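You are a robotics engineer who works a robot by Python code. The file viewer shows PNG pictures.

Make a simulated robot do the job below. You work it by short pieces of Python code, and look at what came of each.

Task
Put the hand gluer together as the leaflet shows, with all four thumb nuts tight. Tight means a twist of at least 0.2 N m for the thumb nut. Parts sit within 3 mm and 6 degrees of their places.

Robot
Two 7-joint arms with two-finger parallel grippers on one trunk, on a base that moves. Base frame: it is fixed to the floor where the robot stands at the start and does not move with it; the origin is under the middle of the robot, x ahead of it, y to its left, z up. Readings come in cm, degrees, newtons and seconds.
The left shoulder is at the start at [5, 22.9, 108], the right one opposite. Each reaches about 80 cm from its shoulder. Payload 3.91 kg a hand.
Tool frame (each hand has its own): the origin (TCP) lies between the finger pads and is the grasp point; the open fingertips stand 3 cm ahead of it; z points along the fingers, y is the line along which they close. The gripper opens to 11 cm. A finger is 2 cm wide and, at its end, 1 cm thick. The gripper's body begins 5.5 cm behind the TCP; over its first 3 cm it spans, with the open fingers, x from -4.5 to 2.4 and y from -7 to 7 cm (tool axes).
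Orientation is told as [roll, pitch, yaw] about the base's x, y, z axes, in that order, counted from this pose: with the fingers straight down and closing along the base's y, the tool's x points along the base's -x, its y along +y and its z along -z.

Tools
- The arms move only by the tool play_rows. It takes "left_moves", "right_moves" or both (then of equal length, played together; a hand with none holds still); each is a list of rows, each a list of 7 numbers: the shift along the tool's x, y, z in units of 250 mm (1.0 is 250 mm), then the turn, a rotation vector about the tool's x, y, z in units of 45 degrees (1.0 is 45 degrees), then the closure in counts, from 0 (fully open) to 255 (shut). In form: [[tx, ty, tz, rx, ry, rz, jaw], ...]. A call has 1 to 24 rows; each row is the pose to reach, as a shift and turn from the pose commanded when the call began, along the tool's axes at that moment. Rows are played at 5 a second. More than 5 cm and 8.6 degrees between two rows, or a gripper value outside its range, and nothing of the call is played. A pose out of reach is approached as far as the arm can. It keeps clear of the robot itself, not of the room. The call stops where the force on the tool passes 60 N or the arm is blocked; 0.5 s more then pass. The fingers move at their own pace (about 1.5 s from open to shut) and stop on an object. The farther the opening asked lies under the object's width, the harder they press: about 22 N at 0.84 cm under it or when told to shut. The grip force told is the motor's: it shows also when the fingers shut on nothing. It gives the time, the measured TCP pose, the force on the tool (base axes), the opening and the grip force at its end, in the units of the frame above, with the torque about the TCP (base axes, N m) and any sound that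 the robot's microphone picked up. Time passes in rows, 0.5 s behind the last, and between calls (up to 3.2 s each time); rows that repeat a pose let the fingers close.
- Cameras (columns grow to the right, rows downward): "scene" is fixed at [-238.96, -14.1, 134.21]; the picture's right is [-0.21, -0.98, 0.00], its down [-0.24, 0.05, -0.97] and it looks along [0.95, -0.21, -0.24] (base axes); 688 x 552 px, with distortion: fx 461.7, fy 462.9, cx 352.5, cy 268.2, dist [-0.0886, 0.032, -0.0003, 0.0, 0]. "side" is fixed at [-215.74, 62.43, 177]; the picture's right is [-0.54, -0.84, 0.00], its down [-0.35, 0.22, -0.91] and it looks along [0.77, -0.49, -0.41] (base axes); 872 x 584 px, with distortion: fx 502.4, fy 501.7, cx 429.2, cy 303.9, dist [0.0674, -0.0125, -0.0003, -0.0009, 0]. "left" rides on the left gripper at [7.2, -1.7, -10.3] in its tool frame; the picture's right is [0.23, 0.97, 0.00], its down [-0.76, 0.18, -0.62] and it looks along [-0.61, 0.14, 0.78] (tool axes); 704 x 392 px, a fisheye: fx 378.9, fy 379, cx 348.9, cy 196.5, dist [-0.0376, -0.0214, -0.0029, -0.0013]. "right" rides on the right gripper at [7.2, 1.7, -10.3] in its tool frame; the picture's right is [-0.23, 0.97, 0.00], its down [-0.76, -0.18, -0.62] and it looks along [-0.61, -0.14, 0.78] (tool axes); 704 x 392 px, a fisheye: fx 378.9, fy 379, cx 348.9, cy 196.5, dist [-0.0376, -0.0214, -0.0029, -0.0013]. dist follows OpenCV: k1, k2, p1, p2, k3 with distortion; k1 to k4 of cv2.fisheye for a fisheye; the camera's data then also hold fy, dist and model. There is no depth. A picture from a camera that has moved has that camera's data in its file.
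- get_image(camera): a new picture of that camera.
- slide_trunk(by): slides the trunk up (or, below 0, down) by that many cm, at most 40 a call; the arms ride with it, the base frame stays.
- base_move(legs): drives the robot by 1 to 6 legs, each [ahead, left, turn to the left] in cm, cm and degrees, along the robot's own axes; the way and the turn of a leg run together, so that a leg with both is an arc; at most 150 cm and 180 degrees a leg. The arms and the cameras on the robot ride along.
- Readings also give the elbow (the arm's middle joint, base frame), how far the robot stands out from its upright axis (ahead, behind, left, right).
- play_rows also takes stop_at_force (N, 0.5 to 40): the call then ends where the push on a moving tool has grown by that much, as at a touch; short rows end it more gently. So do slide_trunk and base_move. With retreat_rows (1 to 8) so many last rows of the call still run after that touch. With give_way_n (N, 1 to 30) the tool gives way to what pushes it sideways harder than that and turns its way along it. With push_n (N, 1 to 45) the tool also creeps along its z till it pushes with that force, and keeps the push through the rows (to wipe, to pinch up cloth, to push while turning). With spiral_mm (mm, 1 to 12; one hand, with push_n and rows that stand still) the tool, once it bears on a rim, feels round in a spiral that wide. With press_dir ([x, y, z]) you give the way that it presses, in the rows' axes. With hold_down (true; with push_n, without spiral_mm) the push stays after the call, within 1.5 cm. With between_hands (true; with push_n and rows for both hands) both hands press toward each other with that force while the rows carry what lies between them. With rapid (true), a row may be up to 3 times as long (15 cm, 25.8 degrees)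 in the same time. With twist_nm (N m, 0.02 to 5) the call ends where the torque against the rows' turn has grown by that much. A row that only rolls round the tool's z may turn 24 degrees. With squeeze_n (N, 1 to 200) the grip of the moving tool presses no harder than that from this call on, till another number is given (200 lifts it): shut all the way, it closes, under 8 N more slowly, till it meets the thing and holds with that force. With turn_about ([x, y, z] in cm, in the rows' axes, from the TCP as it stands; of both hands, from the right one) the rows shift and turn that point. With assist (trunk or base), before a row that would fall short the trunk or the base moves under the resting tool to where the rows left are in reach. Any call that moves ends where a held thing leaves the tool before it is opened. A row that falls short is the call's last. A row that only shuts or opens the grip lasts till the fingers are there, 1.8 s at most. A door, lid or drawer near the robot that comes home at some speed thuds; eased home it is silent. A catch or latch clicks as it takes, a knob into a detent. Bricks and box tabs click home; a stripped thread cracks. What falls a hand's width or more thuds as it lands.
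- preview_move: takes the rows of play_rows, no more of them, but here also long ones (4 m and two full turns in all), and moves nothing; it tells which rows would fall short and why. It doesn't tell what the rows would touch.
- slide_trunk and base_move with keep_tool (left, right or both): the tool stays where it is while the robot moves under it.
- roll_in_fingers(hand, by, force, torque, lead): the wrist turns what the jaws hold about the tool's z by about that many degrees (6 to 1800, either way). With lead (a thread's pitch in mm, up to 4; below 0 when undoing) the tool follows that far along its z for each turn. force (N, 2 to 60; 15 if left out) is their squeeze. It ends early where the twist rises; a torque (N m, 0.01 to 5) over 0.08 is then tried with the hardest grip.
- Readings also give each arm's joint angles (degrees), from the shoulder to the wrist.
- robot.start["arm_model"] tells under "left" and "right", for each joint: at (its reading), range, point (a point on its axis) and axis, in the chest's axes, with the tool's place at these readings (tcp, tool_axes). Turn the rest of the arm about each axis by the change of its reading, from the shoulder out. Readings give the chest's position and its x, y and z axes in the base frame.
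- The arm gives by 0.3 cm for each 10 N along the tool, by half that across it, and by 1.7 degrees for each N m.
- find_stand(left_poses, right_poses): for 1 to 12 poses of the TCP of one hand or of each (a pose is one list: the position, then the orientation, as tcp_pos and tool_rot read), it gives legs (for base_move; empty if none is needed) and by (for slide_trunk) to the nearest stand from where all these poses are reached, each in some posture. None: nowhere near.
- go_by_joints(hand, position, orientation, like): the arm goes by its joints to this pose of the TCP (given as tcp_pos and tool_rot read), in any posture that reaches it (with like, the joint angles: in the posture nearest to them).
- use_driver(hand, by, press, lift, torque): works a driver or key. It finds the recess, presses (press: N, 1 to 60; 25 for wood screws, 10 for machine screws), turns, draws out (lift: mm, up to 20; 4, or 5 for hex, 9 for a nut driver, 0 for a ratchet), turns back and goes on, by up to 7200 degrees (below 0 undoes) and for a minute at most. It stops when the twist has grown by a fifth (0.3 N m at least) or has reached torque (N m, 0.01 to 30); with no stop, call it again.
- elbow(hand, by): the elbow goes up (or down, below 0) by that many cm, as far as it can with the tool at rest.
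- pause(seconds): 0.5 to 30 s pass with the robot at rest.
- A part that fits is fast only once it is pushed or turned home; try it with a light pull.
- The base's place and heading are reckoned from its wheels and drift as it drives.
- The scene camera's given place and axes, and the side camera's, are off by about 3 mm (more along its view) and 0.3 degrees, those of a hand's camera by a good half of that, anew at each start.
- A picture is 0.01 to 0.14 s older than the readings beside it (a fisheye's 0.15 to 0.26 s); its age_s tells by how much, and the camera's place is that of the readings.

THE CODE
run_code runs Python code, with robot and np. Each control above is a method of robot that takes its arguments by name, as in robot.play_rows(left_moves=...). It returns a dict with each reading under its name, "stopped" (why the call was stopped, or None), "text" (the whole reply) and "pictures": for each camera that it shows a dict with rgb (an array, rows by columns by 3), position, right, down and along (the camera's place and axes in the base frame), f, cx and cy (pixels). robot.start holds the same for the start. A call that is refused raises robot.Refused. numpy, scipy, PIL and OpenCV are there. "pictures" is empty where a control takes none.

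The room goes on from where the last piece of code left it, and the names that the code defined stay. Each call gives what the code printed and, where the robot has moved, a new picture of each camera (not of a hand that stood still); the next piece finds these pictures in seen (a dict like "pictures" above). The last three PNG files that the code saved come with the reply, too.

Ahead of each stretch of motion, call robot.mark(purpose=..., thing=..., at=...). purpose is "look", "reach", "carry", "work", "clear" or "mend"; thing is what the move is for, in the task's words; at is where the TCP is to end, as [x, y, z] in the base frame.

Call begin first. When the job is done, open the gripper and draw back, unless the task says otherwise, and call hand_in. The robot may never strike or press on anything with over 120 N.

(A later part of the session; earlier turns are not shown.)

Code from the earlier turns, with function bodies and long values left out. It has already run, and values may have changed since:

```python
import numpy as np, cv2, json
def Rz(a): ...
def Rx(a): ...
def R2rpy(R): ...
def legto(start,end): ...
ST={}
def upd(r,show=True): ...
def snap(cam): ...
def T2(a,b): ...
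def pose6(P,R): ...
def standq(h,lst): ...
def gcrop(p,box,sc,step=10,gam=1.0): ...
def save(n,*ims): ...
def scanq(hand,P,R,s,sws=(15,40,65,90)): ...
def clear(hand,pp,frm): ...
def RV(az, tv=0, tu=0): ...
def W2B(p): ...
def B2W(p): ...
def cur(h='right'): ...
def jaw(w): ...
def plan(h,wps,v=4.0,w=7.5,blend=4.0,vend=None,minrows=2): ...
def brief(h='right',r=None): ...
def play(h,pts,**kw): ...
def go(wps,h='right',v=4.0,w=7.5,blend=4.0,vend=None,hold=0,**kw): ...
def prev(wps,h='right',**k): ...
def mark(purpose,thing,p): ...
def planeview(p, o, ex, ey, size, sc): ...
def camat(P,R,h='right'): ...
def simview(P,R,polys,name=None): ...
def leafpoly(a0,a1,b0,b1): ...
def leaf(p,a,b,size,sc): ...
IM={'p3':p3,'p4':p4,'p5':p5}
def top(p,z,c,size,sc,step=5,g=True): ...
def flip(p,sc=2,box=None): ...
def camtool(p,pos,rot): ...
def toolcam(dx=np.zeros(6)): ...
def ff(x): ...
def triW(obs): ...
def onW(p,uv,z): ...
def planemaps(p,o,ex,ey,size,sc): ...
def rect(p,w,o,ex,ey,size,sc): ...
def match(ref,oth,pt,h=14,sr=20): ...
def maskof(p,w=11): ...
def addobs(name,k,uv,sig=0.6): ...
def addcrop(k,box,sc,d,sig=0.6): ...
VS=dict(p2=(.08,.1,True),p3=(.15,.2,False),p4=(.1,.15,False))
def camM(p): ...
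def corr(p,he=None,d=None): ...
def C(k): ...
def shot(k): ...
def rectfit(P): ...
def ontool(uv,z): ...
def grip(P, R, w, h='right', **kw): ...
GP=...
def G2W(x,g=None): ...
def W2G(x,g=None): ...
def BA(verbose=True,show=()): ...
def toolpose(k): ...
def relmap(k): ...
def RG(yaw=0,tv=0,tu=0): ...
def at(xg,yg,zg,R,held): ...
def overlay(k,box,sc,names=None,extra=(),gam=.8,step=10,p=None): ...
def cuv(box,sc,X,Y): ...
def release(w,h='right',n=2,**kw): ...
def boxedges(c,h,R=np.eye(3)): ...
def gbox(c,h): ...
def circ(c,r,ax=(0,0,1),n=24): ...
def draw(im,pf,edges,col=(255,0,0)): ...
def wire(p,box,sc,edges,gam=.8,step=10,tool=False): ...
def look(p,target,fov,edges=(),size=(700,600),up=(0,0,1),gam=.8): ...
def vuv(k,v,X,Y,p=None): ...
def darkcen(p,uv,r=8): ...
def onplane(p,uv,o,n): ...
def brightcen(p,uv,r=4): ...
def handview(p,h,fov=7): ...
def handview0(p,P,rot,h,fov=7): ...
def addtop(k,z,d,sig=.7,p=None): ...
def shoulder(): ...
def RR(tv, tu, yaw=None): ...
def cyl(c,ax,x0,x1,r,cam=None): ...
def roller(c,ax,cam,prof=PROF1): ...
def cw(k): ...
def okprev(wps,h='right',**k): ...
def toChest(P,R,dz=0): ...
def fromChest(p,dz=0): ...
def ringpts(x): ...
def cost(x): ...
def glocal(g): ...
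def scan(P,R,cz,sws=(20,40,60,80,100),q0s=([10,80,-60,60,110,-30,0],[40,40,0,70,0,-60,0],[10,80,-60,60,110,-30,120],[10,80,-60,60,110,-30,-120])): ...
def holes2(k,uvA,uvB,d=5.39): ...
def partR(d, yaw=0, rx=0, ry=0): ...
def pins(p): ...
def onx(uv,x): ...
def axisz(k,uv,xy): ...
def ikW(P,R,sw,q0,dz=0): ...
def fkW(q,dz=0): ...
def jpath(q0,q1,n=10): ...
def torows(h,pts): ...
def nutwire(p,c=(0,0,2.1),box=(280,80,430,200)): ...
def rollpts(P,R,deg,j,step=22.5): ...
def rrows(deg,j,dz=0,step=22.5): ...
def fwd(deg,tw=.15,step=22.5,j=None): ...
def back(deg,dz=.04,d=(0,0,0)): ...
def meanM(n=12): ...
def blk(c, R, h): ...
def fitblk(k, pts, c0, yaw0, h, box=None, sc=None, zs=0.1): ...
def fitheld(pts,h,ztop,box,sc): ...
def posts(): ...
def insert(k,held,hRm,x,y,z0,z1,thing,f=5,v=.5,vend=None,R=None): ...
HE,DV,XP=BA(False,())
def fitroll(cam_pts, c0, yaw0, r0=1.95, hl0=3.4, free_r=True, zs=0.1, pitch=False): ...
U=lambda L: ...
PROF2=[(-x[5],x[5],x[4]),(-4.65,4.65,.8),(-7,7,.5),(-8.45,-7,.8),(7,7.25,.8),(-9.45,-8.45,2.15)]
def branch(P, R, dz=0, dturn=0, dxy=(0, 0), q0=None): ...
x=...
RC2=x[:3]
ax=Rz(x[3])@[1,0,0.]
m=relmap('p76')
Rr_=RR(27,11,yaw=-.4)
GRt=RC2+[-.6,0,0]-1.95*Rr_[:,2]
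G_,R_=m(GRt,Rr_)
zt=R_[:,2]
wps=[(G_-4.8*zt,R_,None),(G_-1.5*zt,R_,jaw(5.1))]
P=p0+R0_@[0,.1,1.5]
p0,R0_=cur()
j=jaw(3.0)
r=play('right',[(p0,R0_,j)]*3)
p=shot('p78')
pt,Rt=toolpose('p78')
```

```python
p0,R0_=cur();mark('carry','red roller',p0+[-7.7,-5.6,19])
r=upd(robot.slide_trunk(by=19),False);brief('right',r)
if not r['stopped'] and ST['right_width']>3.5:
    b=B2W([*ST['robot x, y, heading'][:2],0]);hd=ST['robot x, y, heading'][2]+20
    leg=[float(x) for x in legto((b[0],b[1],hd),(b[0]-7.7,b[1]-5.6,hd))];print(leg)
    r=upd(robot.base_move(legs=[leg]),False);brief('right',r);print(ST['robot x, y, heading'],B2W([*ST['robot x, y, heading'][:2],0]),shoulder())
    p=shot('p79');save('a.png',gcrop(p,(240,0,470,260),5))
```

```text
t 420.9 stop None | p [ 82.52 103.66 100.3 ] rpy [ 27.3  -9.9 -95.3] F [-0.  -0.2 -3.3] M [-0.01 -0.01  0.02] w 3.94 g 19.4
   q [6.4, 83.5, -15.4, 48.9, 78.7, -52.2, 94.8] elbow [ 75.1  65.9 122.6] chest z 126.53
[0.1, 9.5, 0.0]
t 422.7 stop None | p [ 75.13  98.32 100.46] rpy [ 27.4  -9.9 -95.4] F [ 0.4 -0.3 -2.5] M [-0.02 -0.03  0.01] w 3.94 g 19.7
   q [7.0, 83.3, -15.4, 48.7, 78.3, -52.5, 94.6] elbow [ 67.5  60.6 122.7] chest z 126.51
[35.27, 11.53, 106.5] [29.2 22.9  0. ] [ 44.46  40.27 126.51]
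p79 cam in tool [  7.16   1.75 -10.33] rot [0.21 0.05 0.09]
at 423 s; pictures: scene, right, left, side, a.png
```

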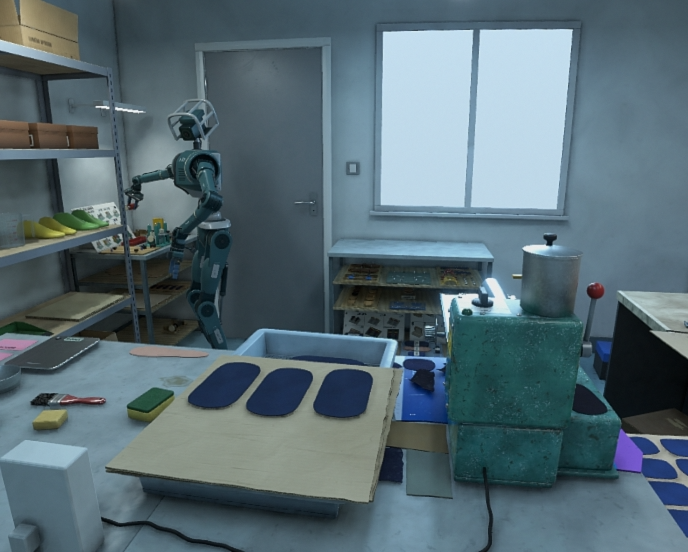

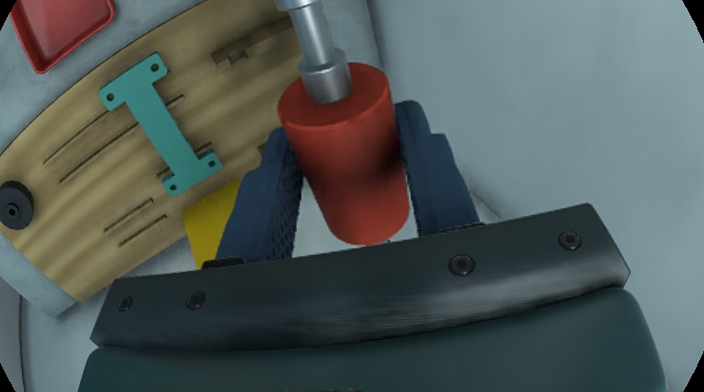

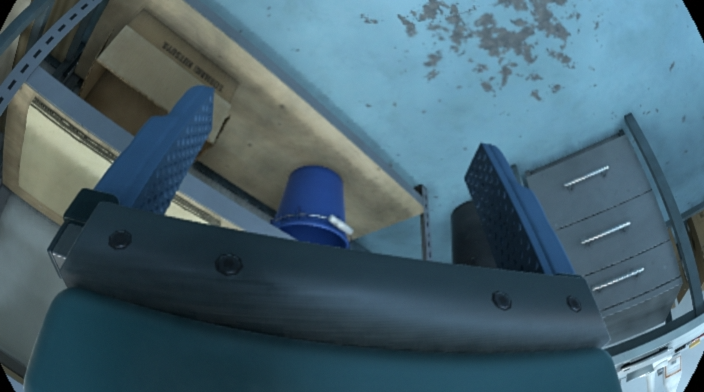

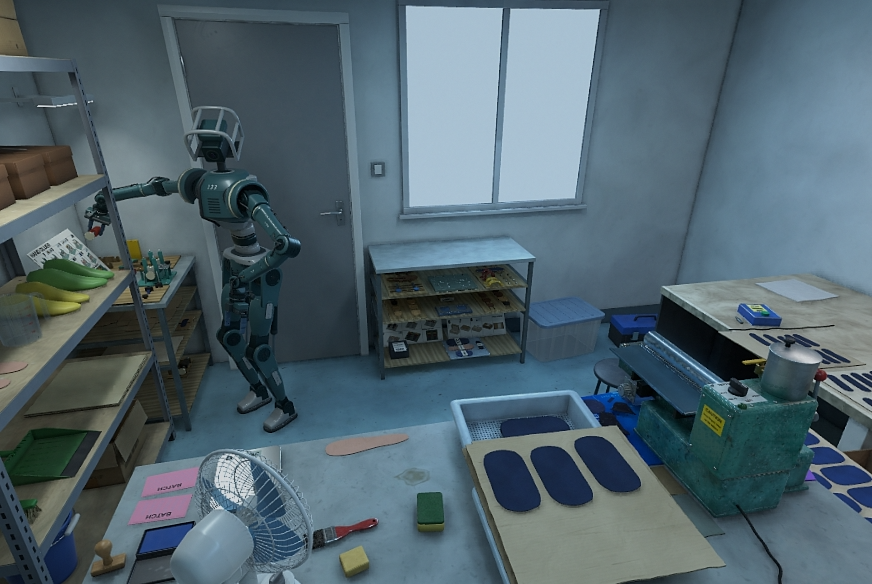

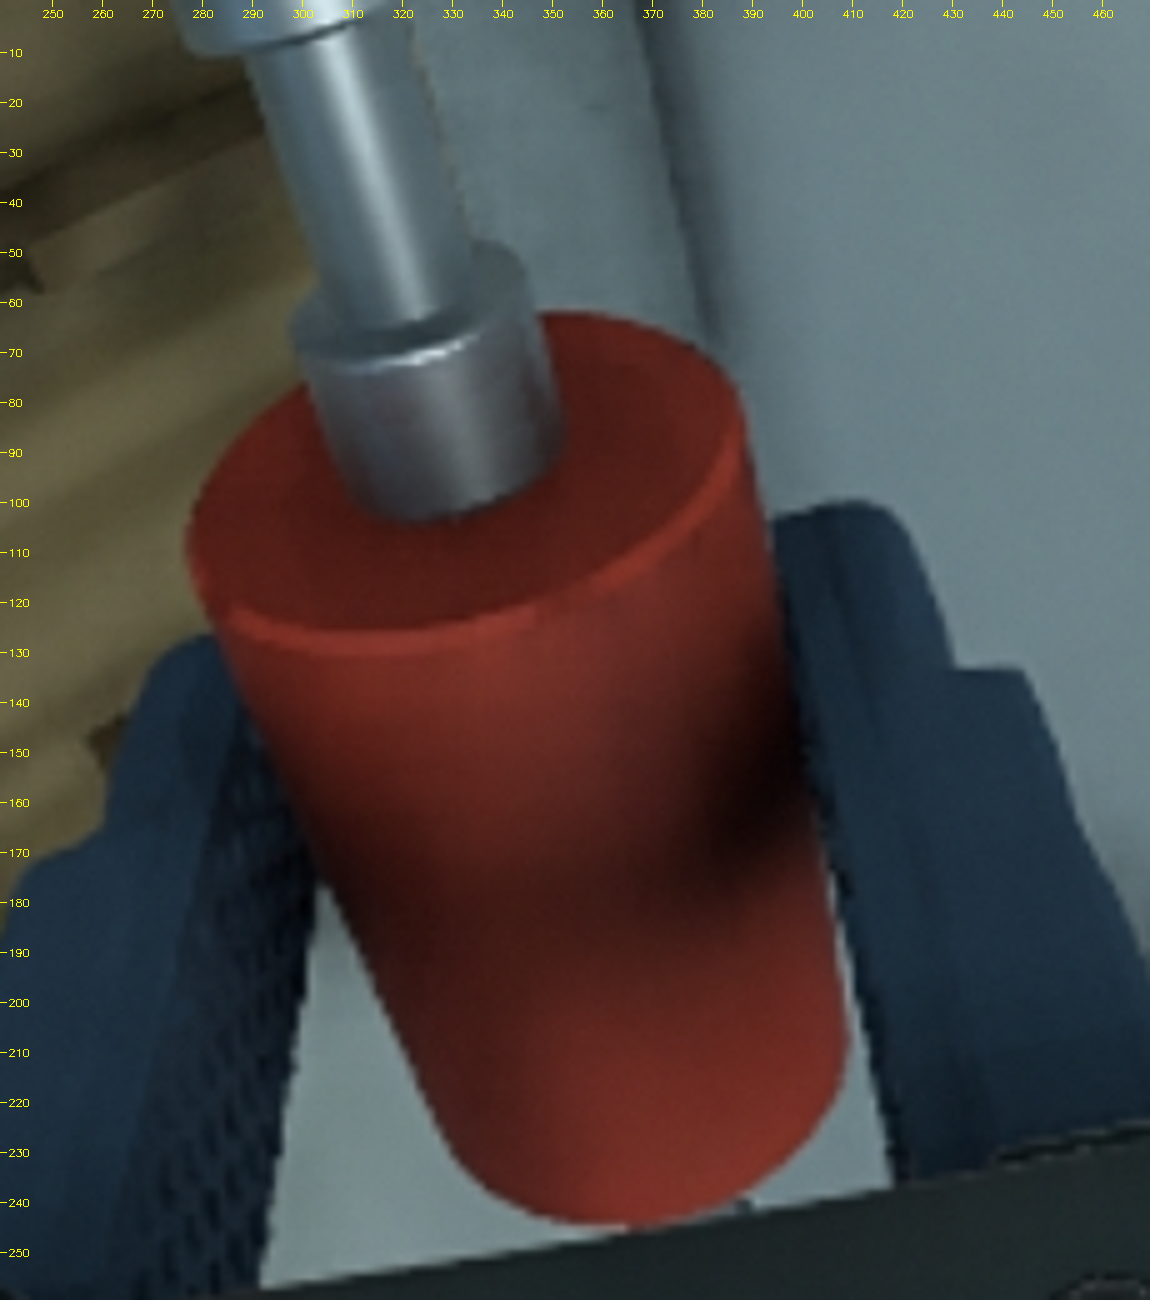

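```python
b_,s_=(240,0),5;pt,Rt=toolpose('p78')
x=fitroll([(C('p78'),U([(192,580),(310,870),(440,1130),(742,410),(800,720),(848,1020)]),U([(260,640),(380,648),(520,618),(640,562),(600,314),(700,348),(250,430)]),U([(500,1200),(620,1227),(760,1183),(830,1110)]))],RC2,-.4,1.98,3.36,True)
RD=dict(c=Rt.T@(x[:3]-pt),ax=Rt.T@(Rz(x[3])@[1,0,0.]));print(RD)
PROF2=[(-x[5],x[5],x[4]),(-4.65,4.65,.8),(-7,7,.5),(-8.45,-7,.8),(7,7.25,.8),(-9.45,-8.45,2.15)]
tc=toolcam(HE)
save('a.png',wire(C('p79'),(240,0,470,260),5,roller(RD['c'],RD['ax'],tc['position'],PROF2),tool=True))
def rollR(d,tv=0):
    ex=d['ax']/np.linalg.norm(d['ax']);ey=np.array([0,1,0.]);ey=ey-ex*(ex@ey);ey/=np.linalg.norm(ey)
    return Rz(GP['yaw'])@Rx(tv)@np.array([ex,ey,np.cross(ex,ey)])
Rrd=rollR(RD);print(R2rpy(Rz(-90)@Rrd));H=at(0,0,13.7,Rrd,RD['c']);print(H)
wps=[((66,85,99.5),rollR(RD,14),None),(H+[0,0,4],Rrd,None),(H,Rrd,None)]
okprev(wps,blend=2);okprev(wps+[(H-[0,0,5.4],None,None)],blend=2)
```

```text
roller [ 83.7  104.75  79.66  -0.49   1.95   3.24  -0.01] [-0.4  1.5 -0.5  0.2  0.2 -0.1  0.3 -0.3 -0.6 -0.3 -0.   0.  -0.9 -0.1 -0.2  0.1  0.2 -0.  -0.2 -0.4 -0.  -0.1]
{'c': array([-0.63,  0.01,  2.1 ]), 'ax': array([-0.98, -0.  ,  0.19])}
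[ -0.   -10.91 -91.12]
[56.34 70.34 92.43]
12 rows: every row is in reach
13 rows: every row is in reach
at 423 s; pictures: scene, side, a.png
```

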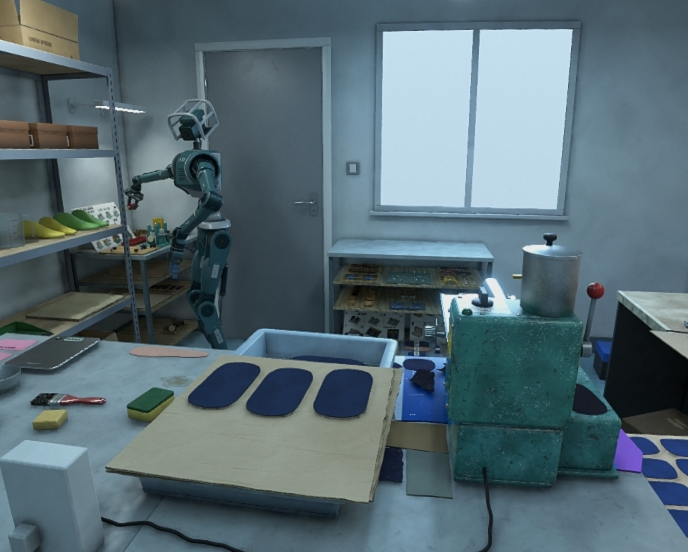

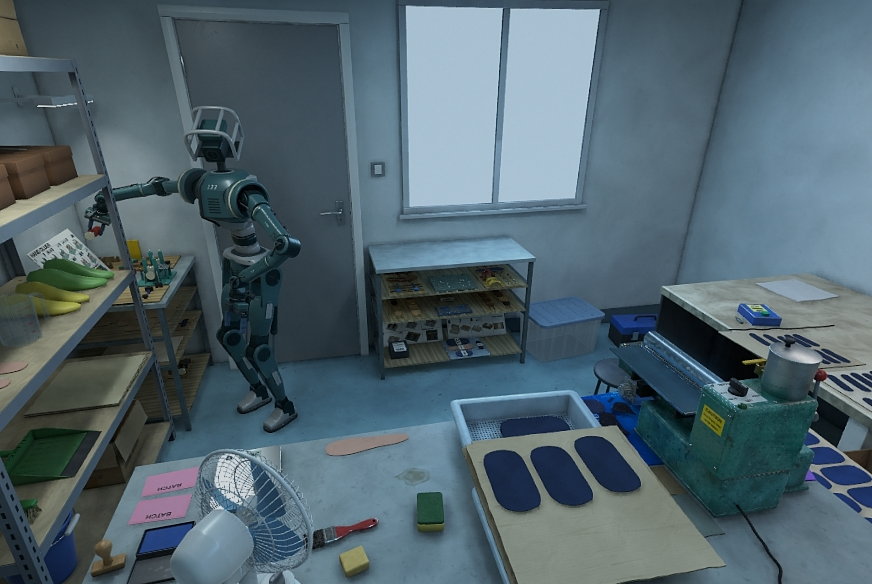

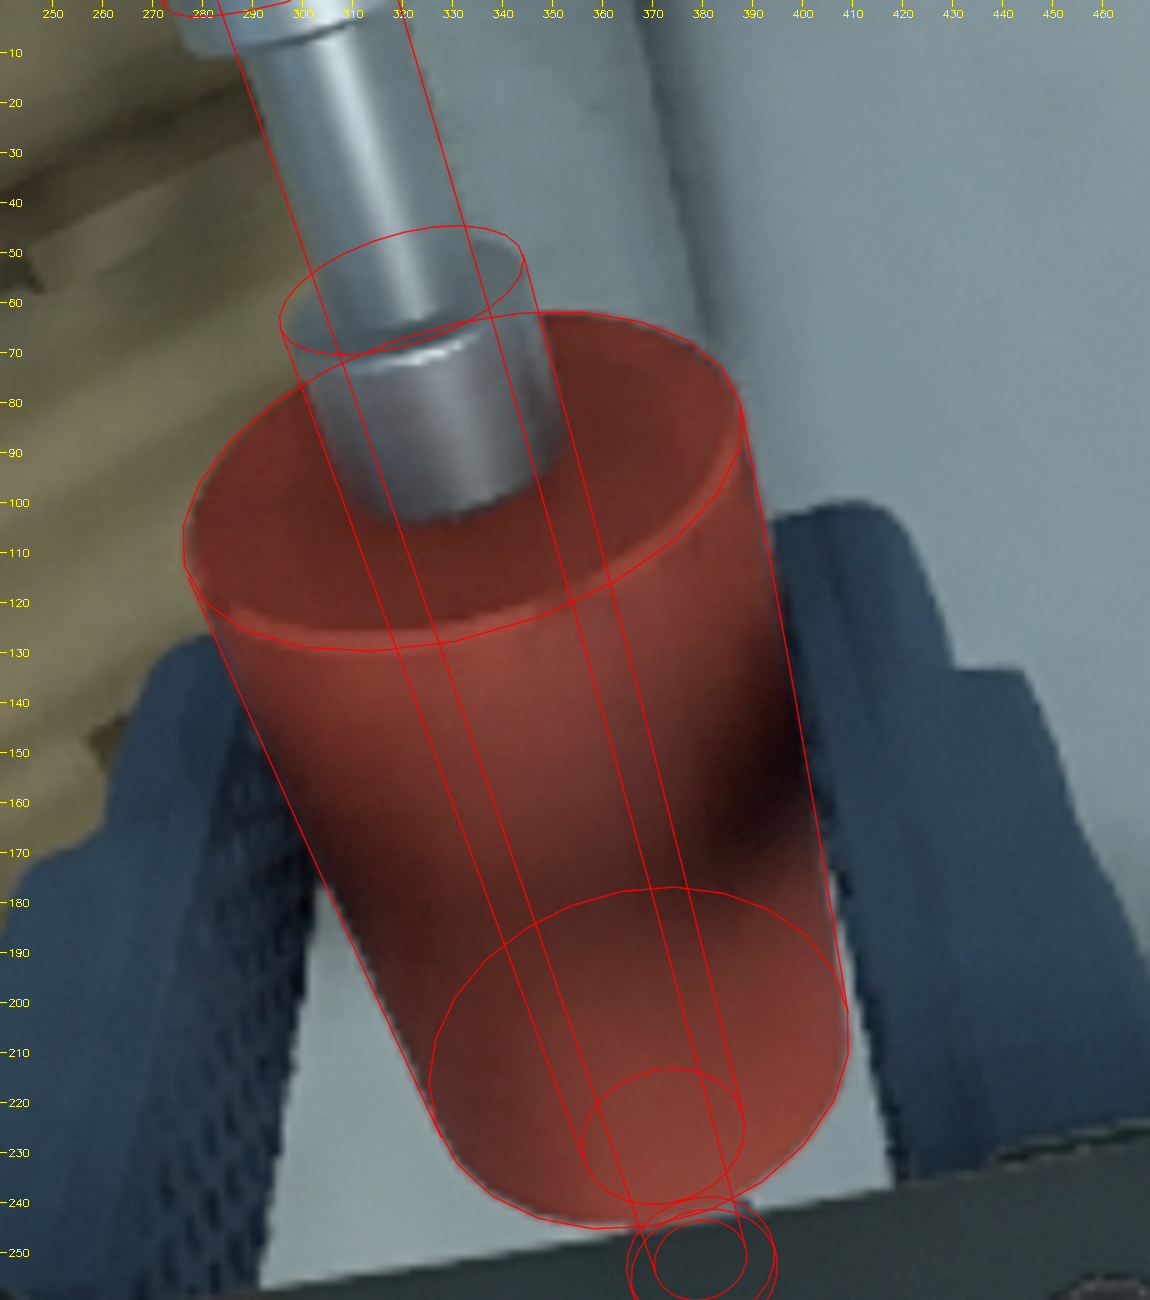

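```python
RD['c']=RD['c']+.11*RD['ax'];H=at(0,0,13.7,Rrd,RD['c'])
wps=[((66,85,99.5),rollR(RD,14),None),(H+[0,0,4],Rrd,None),(H,Rrd,None)]
mark('carry','red roller',H);r=go(wps,blend=2,vend=1.5,hold=3)
p=shot('p80');save('a.png',overlay('p80',(130,0,560,270),3.5))
```

```text
t 425.9 stop None | p [56.29 70.26 92.31] rpy [  0.2 -10.9 -91.2] F [-0.4 -0.4 -1.5] M [-0.03  0.02  0.  ] w 3.94 g 19.8
   q [-26.2, 120.0, -35.1, 118.2, 82.3, -32.4, 160.6] elbow [ 61.8  62.8 138.7] chest z 126.48
   >> right_mean force: [0.04, 0.19, -3.04]
   >> right joints allow a turn about the tool's z of: [10.0, -330.0]
p80 cam in tool [  7.14   1.79 -10.43] rot [0.09 0.05 0.18]
at 426 s; pictures: scene, right, side, a.png
```

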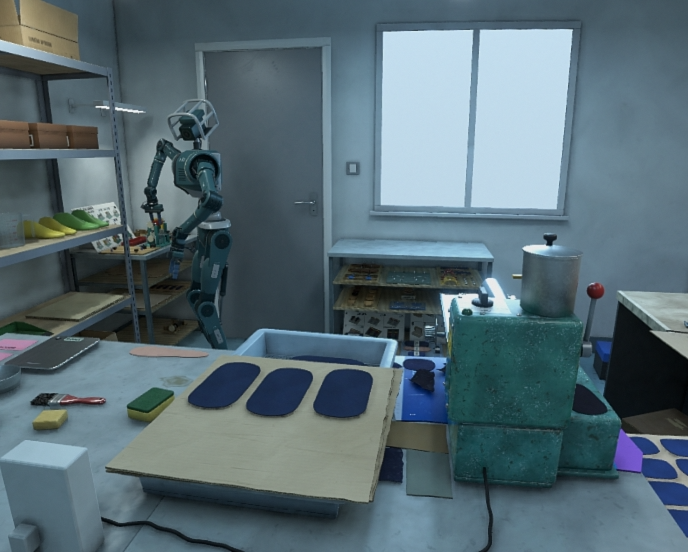

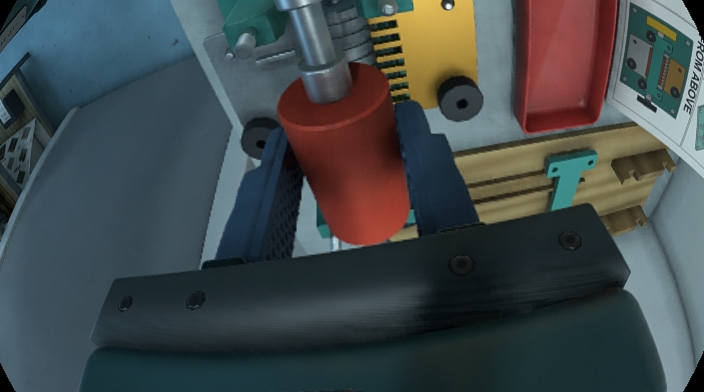

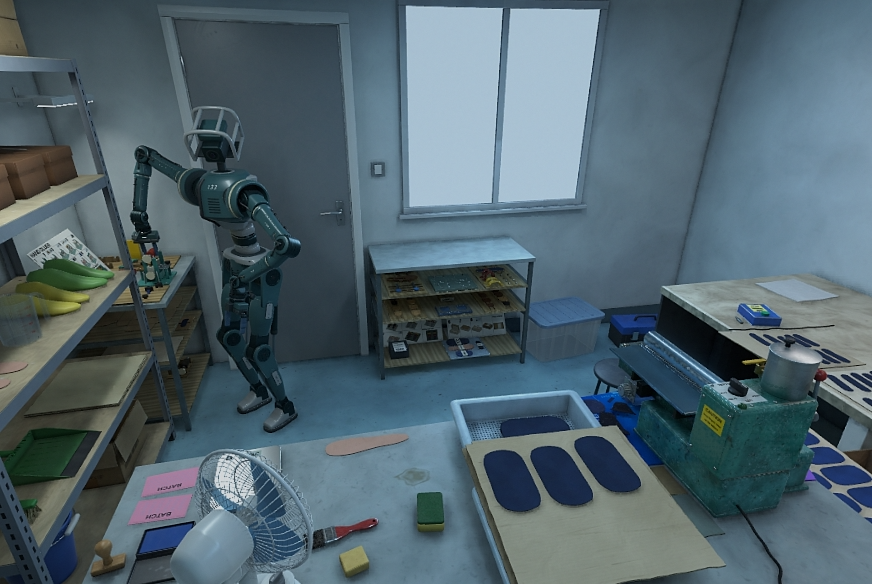

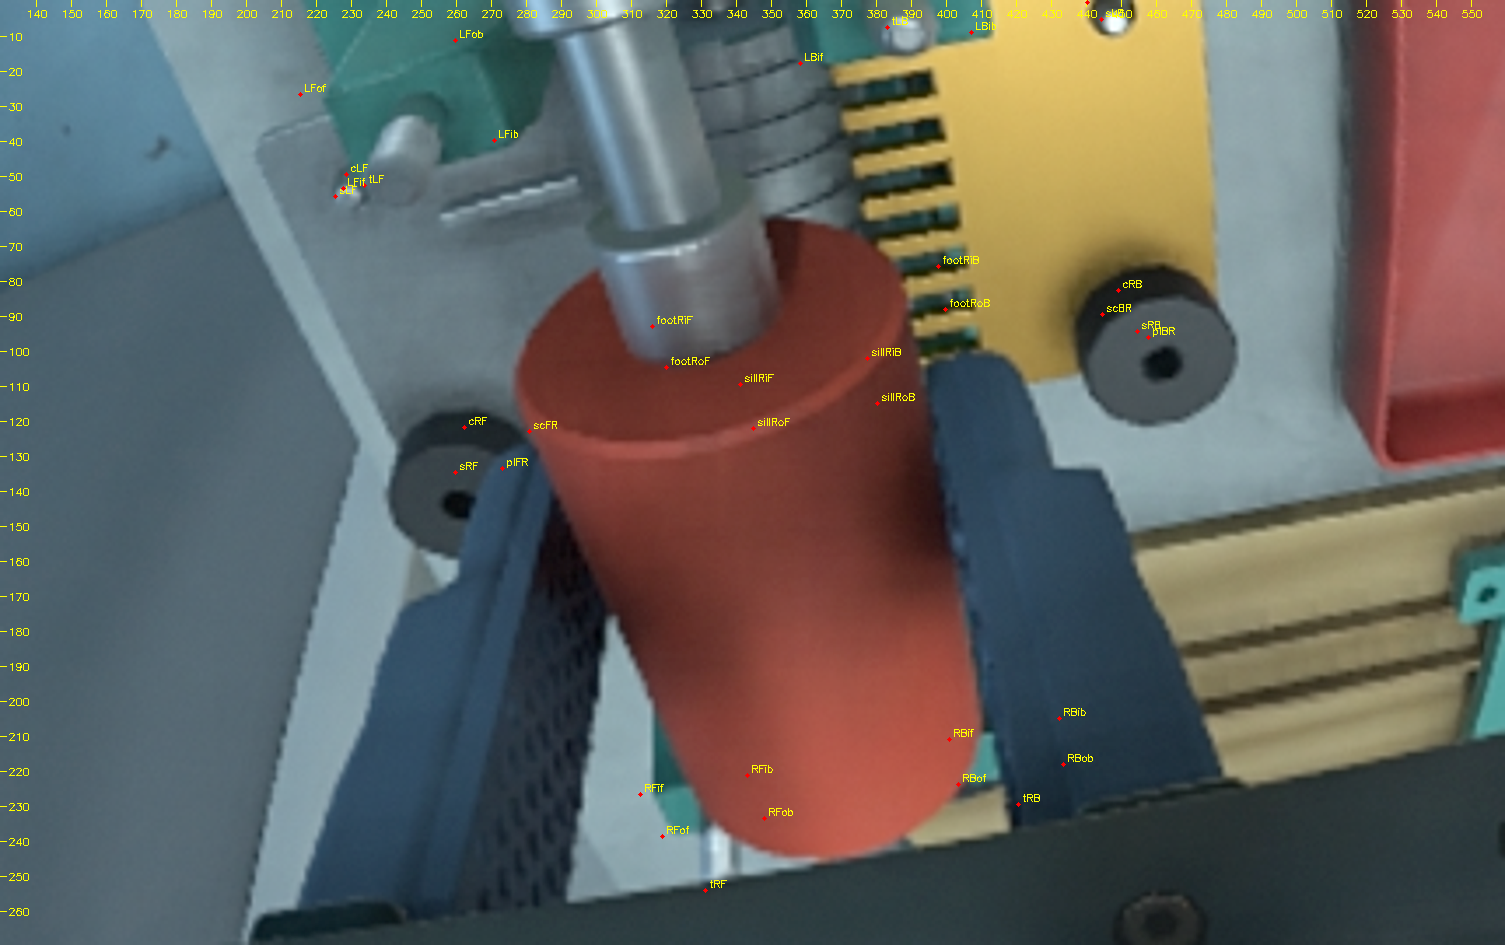

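```python
_gl2=glocal
def glocal(g):
    d=_gl2(g);d['nutF']=(g['sx'],-g['sy'],7.83);d['nutB']=(g['sx'],g['sy'],7.83);return d
addcrop('p68',(60,0),4,dict(nutF=(506,104),nutB=(764,717)))
save('a.png',overlay('p80',(200,0,330,160),7),overlay('p80',(350,0,490,130),6))
```

```text
at 426 s; pictures: a.png
```

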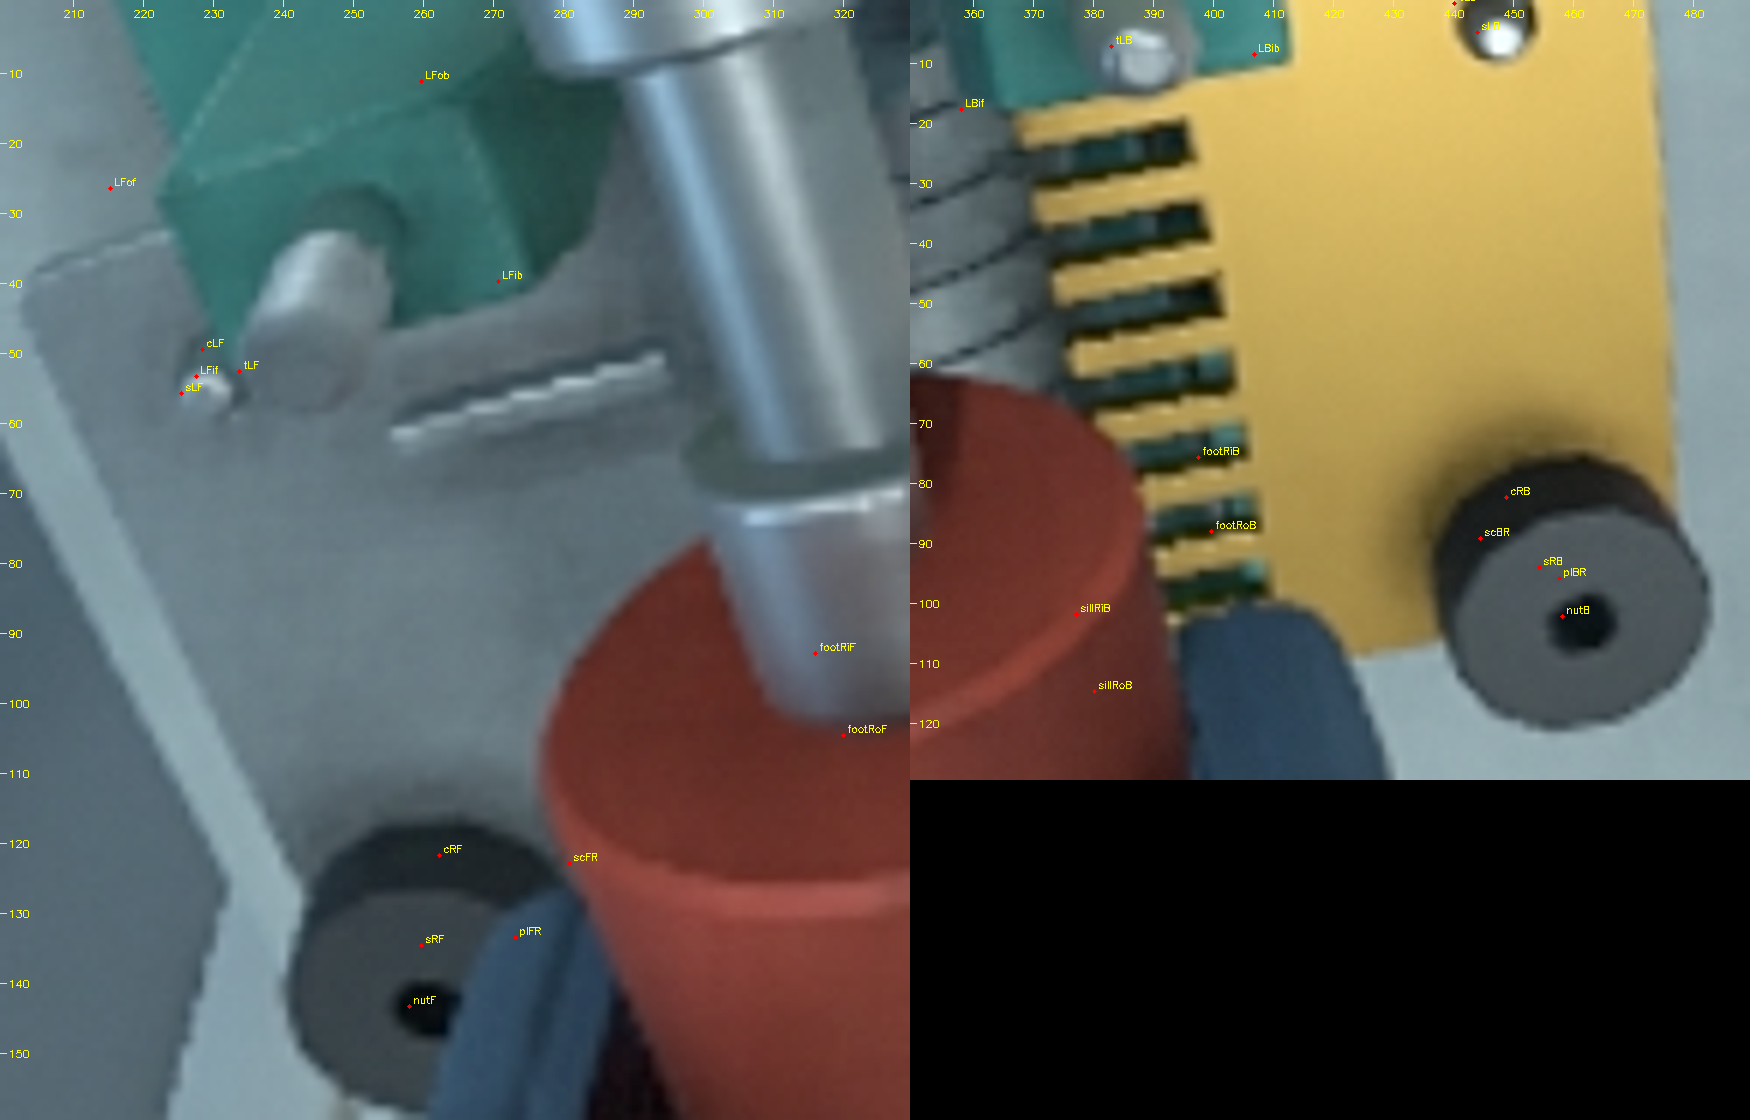

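```python
import inspect
print(RD, cur())
VS['p80']=(.25,.25,False)
addcrop('p80',(200,0),7,dict(LFof=(158,195),LFob=(465,100),LFib=(533,290),tLF=(293,375),sLF=(203,395),nutF=(432,1008)))
addcrop('p80',(350,0),6,dict(tLB=(232,60),LBif=(95,114),LBib=(383,62),sLB=(590,38),nutB=(672,624)))
HE,DV,XP=BA(False,())
print(HE,DV.get('p80') if hasattr(DV,'get') else DV, GP)
```

```text
{'c': array([-0.74,  0.01,  2.12]), 'ax': array([-0.98, -0.  ,  0.19])} (array([56.29, 70.26, 92.31]), array([[-0.98,  0.02,  0.19],
       [ 0.02,  1.  , -0.  ],
       [-0.19,  0.  , -0.98]]))
[ 0.04  0.06  0.09 -0.07  0.06  0.09] [-0.18 -0.13  0.01  0.01 -0.07  0.  ] {'u': 57.354937122439566, 'v': 70.3286190717212, 'z': 76.80407545286671, 'yaw': -1.2189705003541007, 'a': 5.803884390177838, 't': 0.5752801305225025, 'yi': 1.5170595890669332, 'yo': 3.156094944179768, 'H': 12.497492980180338, 'sill': 2.869701133768191, 'hF': 14.007952435744428, 'hB': 13.450459498381953, 'sx': 2.695177247793657, 'sy': 5.799045236418004, 'sL': 6.527401429373898, 'sR': 7.018213270905498, 'rx': -8.808494411673946, 'ry': 3.1044221637854763, 'rh': 6.447587192179315, 'px0': -10.762735353381762, 'px1': 8.1001338696254, 'py': 7.7095779098865025, 'cx0': -9.61151534108834, 'cx1': 6.984622558706759, 'cy': 6.586679176845741, 'ch': 0.3468492482965962, 'ys': 1.2880863345309879, 'sH': 5.767237886409554}
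at 426 s; pictures: none, as the robot has not moved
```

```python
from PIL import Image
im=Image.fromarray(IM['p80']['rgb']).resize((1408,784),Image.LANCZOS);im.save('a.png')
m=relmap('p80');print(m(at(0,0,8.35,Rrd,RD['c']),Rrd))
```

```text
(array([56.28, 70.41, 87.07]), array([[-0.98,  0.02,  0.19],
       [ 0.02,  1.  , -0.  ],
       [-0.19,  0.  , -0.98]]))
at 426 s; pictures: a.png
```

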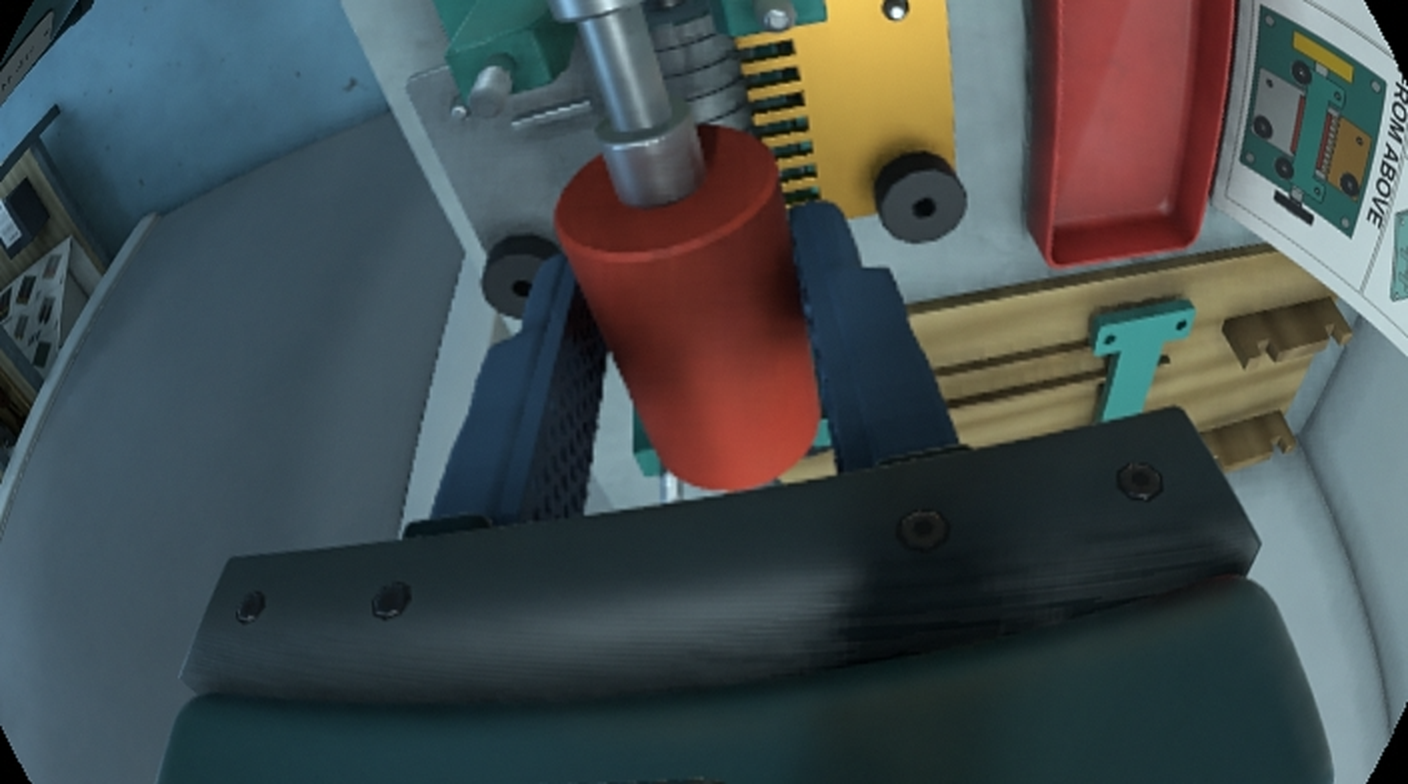

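```python
pt,Rt=toolpose('p80');print(W2G(pt+Rt@RD['c']))
r=insert('p80',RD['c'],None,0,0,13.2,8.25,'red roller',f=6,v=.5,R=Rrd)
print(r['text'])
shot('p81')
Image.fromarray(IM['p81']['rgb']).resize((1408,784),Image.LANCZOS).save('a.png')
```

```text
[ 0.02 -0.15 13.59]
t 428.9 stop stopped in row 12 (right hand): the force on the tool changed by as much as was asked; the commanded pose now lies on the row's line, as far along as the tool got | p [56.3  70.26 87.99] rpy [ -0.1 -10.9 -90.8] F [ 0.9  0.4 -2.6] M [ 0.05 -0.04 -0.02] w 3.94 g 19.5
   q [-34.7, 110.5, -26.4, 112.7, 74.7, -36.6, 163.1] elbow [ 63.5  63.5 133.3] chest z 126.5
   >> right joints allow a turn about the tool's z of: [10.0, -360.0]
   >> stopped in row 12 (right hand): the force on the tool changed by as much as was asked; the commanded pose now lies on the row's line, as far along as the tool got
time: 428.9
left_tcp_pos: [-0.05, 26.83, 76.57]
left_tool_rot: [0.2, -15.1, 106.4]
left_force: [-0.2, 0.5, -0.1]
left_moment: [-0.01, 0.02, -0.02]
left_width: 10.97
left_grip_force: 0.2
left_joint angles: [9.4, 65.9, -71.1, 116.8, 14.7, -52.2, 72.9]
left_elbow: [-15.54, 4.67, 112.54]
right_tcp_pos: [76.94, 46.77, 87.99]
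right_tool_rot: [-0.1, -10.9, -20.8]
right_force: [1.0, 0.1, -2.6]
right_moment: [0.03, -0.05, -0.02]
right_width: 3.94
right_grip_force: 19.5
right_joint angles: [-34.7, 110.5, -26.4, 112.7, 74.7, -36.6, 163.1]
right_elbow: [81.43, 37.97, 133.31]
right joints allow a turn about the tool's z of: [10.0, -360.0]
trunk travel left (down, up): [-48.5, 1.8]
robot x, y, heading: [35.24, 11.52, 106.5]
stands out: [31.8, 29.5, 57.2, 58.6]
chest position: [35.0, 11.27, 126.5]
chest axes: [[-0.2853, 0.9584, 0.0001], [-0.9584, -0.2853, 0.0], [0.0, -0.0001, 1.0]]
stopped in row 12 (right hand): the force on the tool changed by as much as was asked; the commanded pose now lies on the row's line, as far along as the tool got
p81 cam in tool [  7.23   1.94 -10.36] rot [ 0.09 -0.13  0.14]
at 429 s; pictures: scene, right, side, a.png
```

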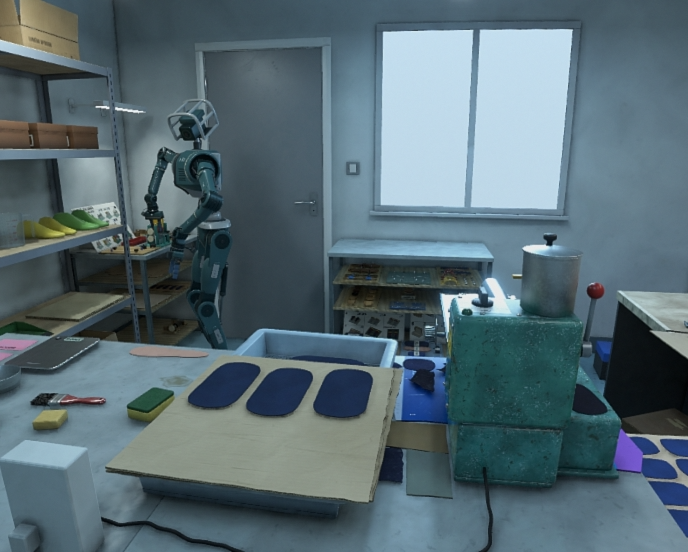

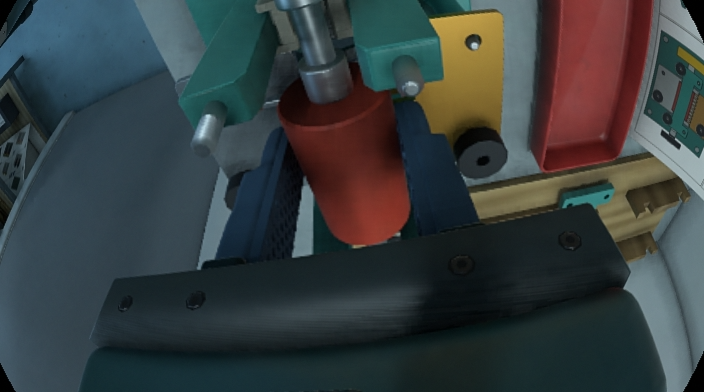

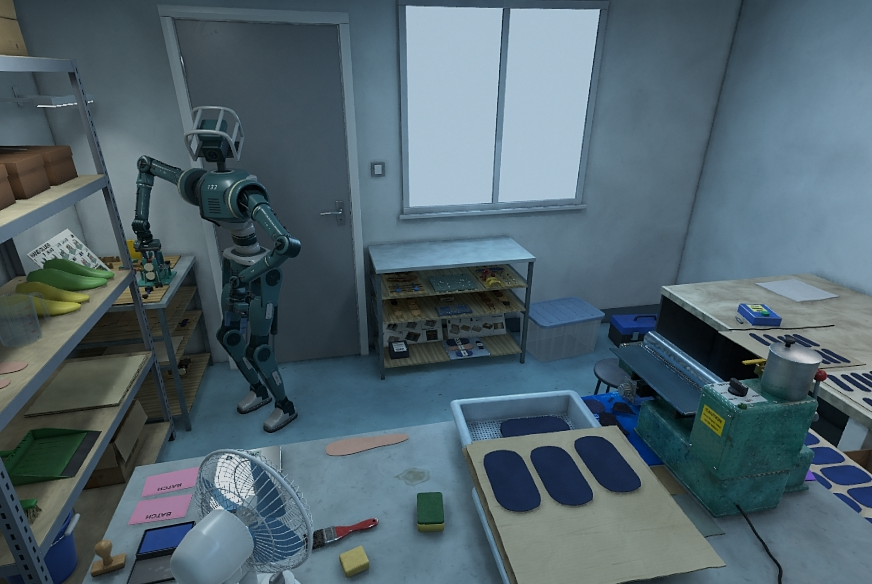

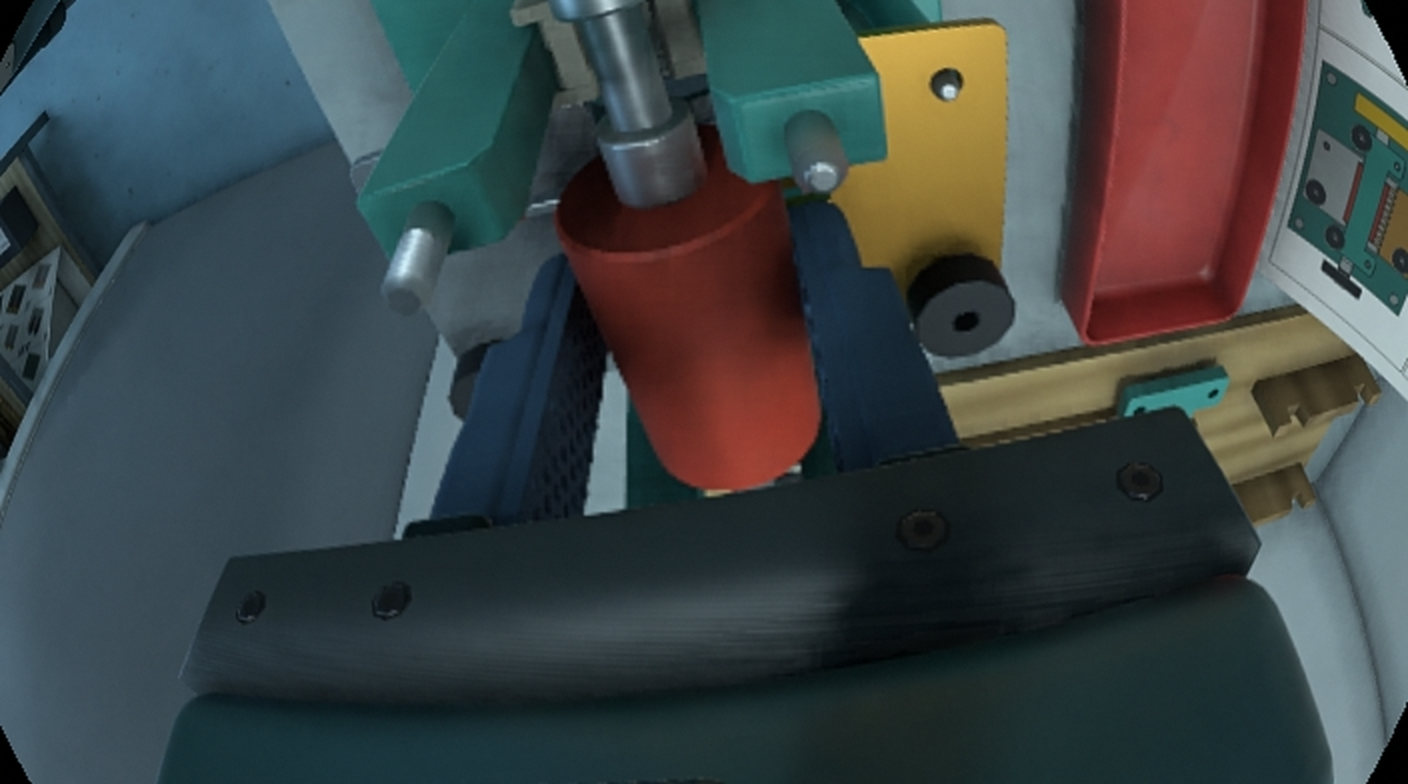

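```python
print(PROF2)
a=gcrop(C('p81'),(170,0,450,160),5,10,.7)
save('a.png',a)
```

```text
[(np.float64(-3.241197283721693), np.float64(3.241197283721693), np.float64(1.9475644298568067)), (-4.65, 4.65, 0.8), (-7, 7, 0.5), (-8.45, -7, 0.8), (7, 7.25, 0.8), (-9.45, -8.45, 2.15)]
at 429 s; pictures: a.png
```

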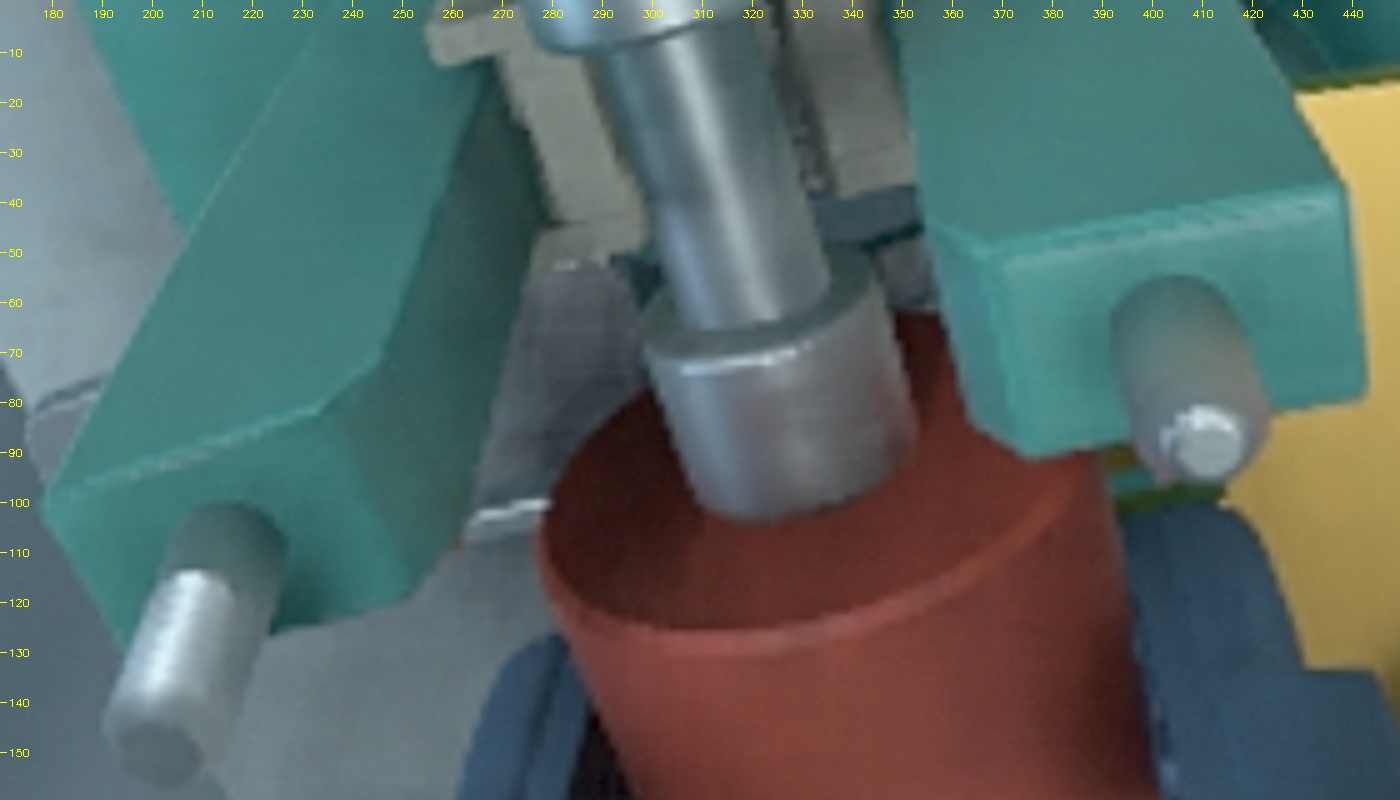

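```python
print({k:np.round(v,2) for k,v in glocal(GP).items()})
VS['p81']=(.25,.25,False)
a=overlay('p81',(170,0,520,200),4)
save('a.png',a)
```

```text
{'tLF': array([-5.8 , -2.34, 14.01]), 'sLF': array([-2.7 , -5.8 ,  6.53]), 'scFL': array([-9.61, -6.59,  0.35]), 'plFL': array([-10.76,  -7.71,   0.  ]), 'LFif': array([-5.23, -3.16, 12.5 ]), 'LFib': array([-5.23, -1.52, 12.5 ]), 'sillLiF': array([-5.23, -1.29,  2.87]), 'footLiF': array([-5.23, -3.16,  0.  ]), 'LFof': array([-6.38, -3.16, 12.5 ]), 'LFob': array([-6.38, -1.52, 12.5 ]), 'sillLoF': array([-6.38, -1.29,  2.87]), 'footLoF': array([-6.38, -3.16,  0.  ]), 'tLB': array([-5.8 ,  2.34, 13.45]), 'sLB': array([-2.7 ,  5.8 ,  6.53]), 'scBL': array([-9.61,  6.59,  0.35]), 'plBL': array([-10.76,   7.71,   0.  ]), 'LBif': array([-5.23,  1.52, 12.5 ]), 'LBib': array([-5.23,  3.16, 12.5 ]), 'sillLiB': array([-5.23,  1.29,  2.87]), 'footLiB': array([-5.23,  3.16,  0.  ]), 'LBof': array([-6.38,  1.52, 12.5 ]), 'LBob': array([-6.38,  3.16, 12.5 ]), 'sillLoB': array([-6.38,  1.29,  2.87]), 'footLoB': array([-6.38,  3.16,  0.  ]), 'tRF': array([ 5.8 , -2.34, 14.01]), 'sRF': array([ 2.7 , -5.8 ,  7.02]), 'scFR': array([ 6.98, -6.59,  0.35]), 'plFR': array([ 8.1 , -7.71,  0.  ]), 'RFif': array([ 5.23, -3.16, 12.5 ]), 'RFib': array([ 5.23, -1.52, 12.5 ]), 'sillRiF': array([ 5.23, -1.29,  2.87]), 'footRiF': array([ 5.23, -3.16,  0.  ]), 'RFof': array([ 6.38, -3.16, 12.5 ]), 'RFob': array([ 6.38, -1.52, 12.5 ]), 'sillRoF': array([ 6.38, -1.29,  2.87]), 'footRoF': array([ 6.38, -3.16,  0.  ]), 'tRB': array([ 5.8 ,  2.34, 13.45]), 'sRB': array([2.7 , 5.8 , 7.02]), 'scBR': array([6.98, 6.59, 0.35]), 'plBR': array([8.1 , 7.71, 0.  ]), 'RBif': array([ 5.23,  1.52, 12.5 ]), 'RBib': array([ 5.23,  3.16, 12.5 ]), 'sillRiB': array([5.23,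 1.29, 2.87]), 'footRiB': array([5.23, 3.16, 0.  ]), 'RBof': array([ 6.38,  1.52, 12.5 ]), 'RBob': array([ 6.38,  3.16, 12.5 ]), 'sillRoB': array([6.38, 1.29, 2.87]), 'footRoB': array([6.38, 3.16, 0.  ]), 'rodF': array([-8.81, -3.1 ,  6.45]), 'rodFb': array([-8.81, -3.1 ,  0.  ]), 'rodB': array([-8.81,  3.1 ,  6.45]), 'rodBb': array([-8.81,  3.1 ,  0.  ]), 'cLF': array([-2.7 , -5.8 ,  5.77]), 'cLB': array([-2.7 ,  5.8 ,  5.77]), 'cRF': array([ 2.7 , -5.8 ,  5.77]), 'cRB': array([2.7 , 5.8 , 5.77]), 'nutF': array([ 2.7 , -5.8 ,  7.83]), 'nutB': array([2.7 , 5.8 , 7.83])}
at 429 s; pictures: a.png
```

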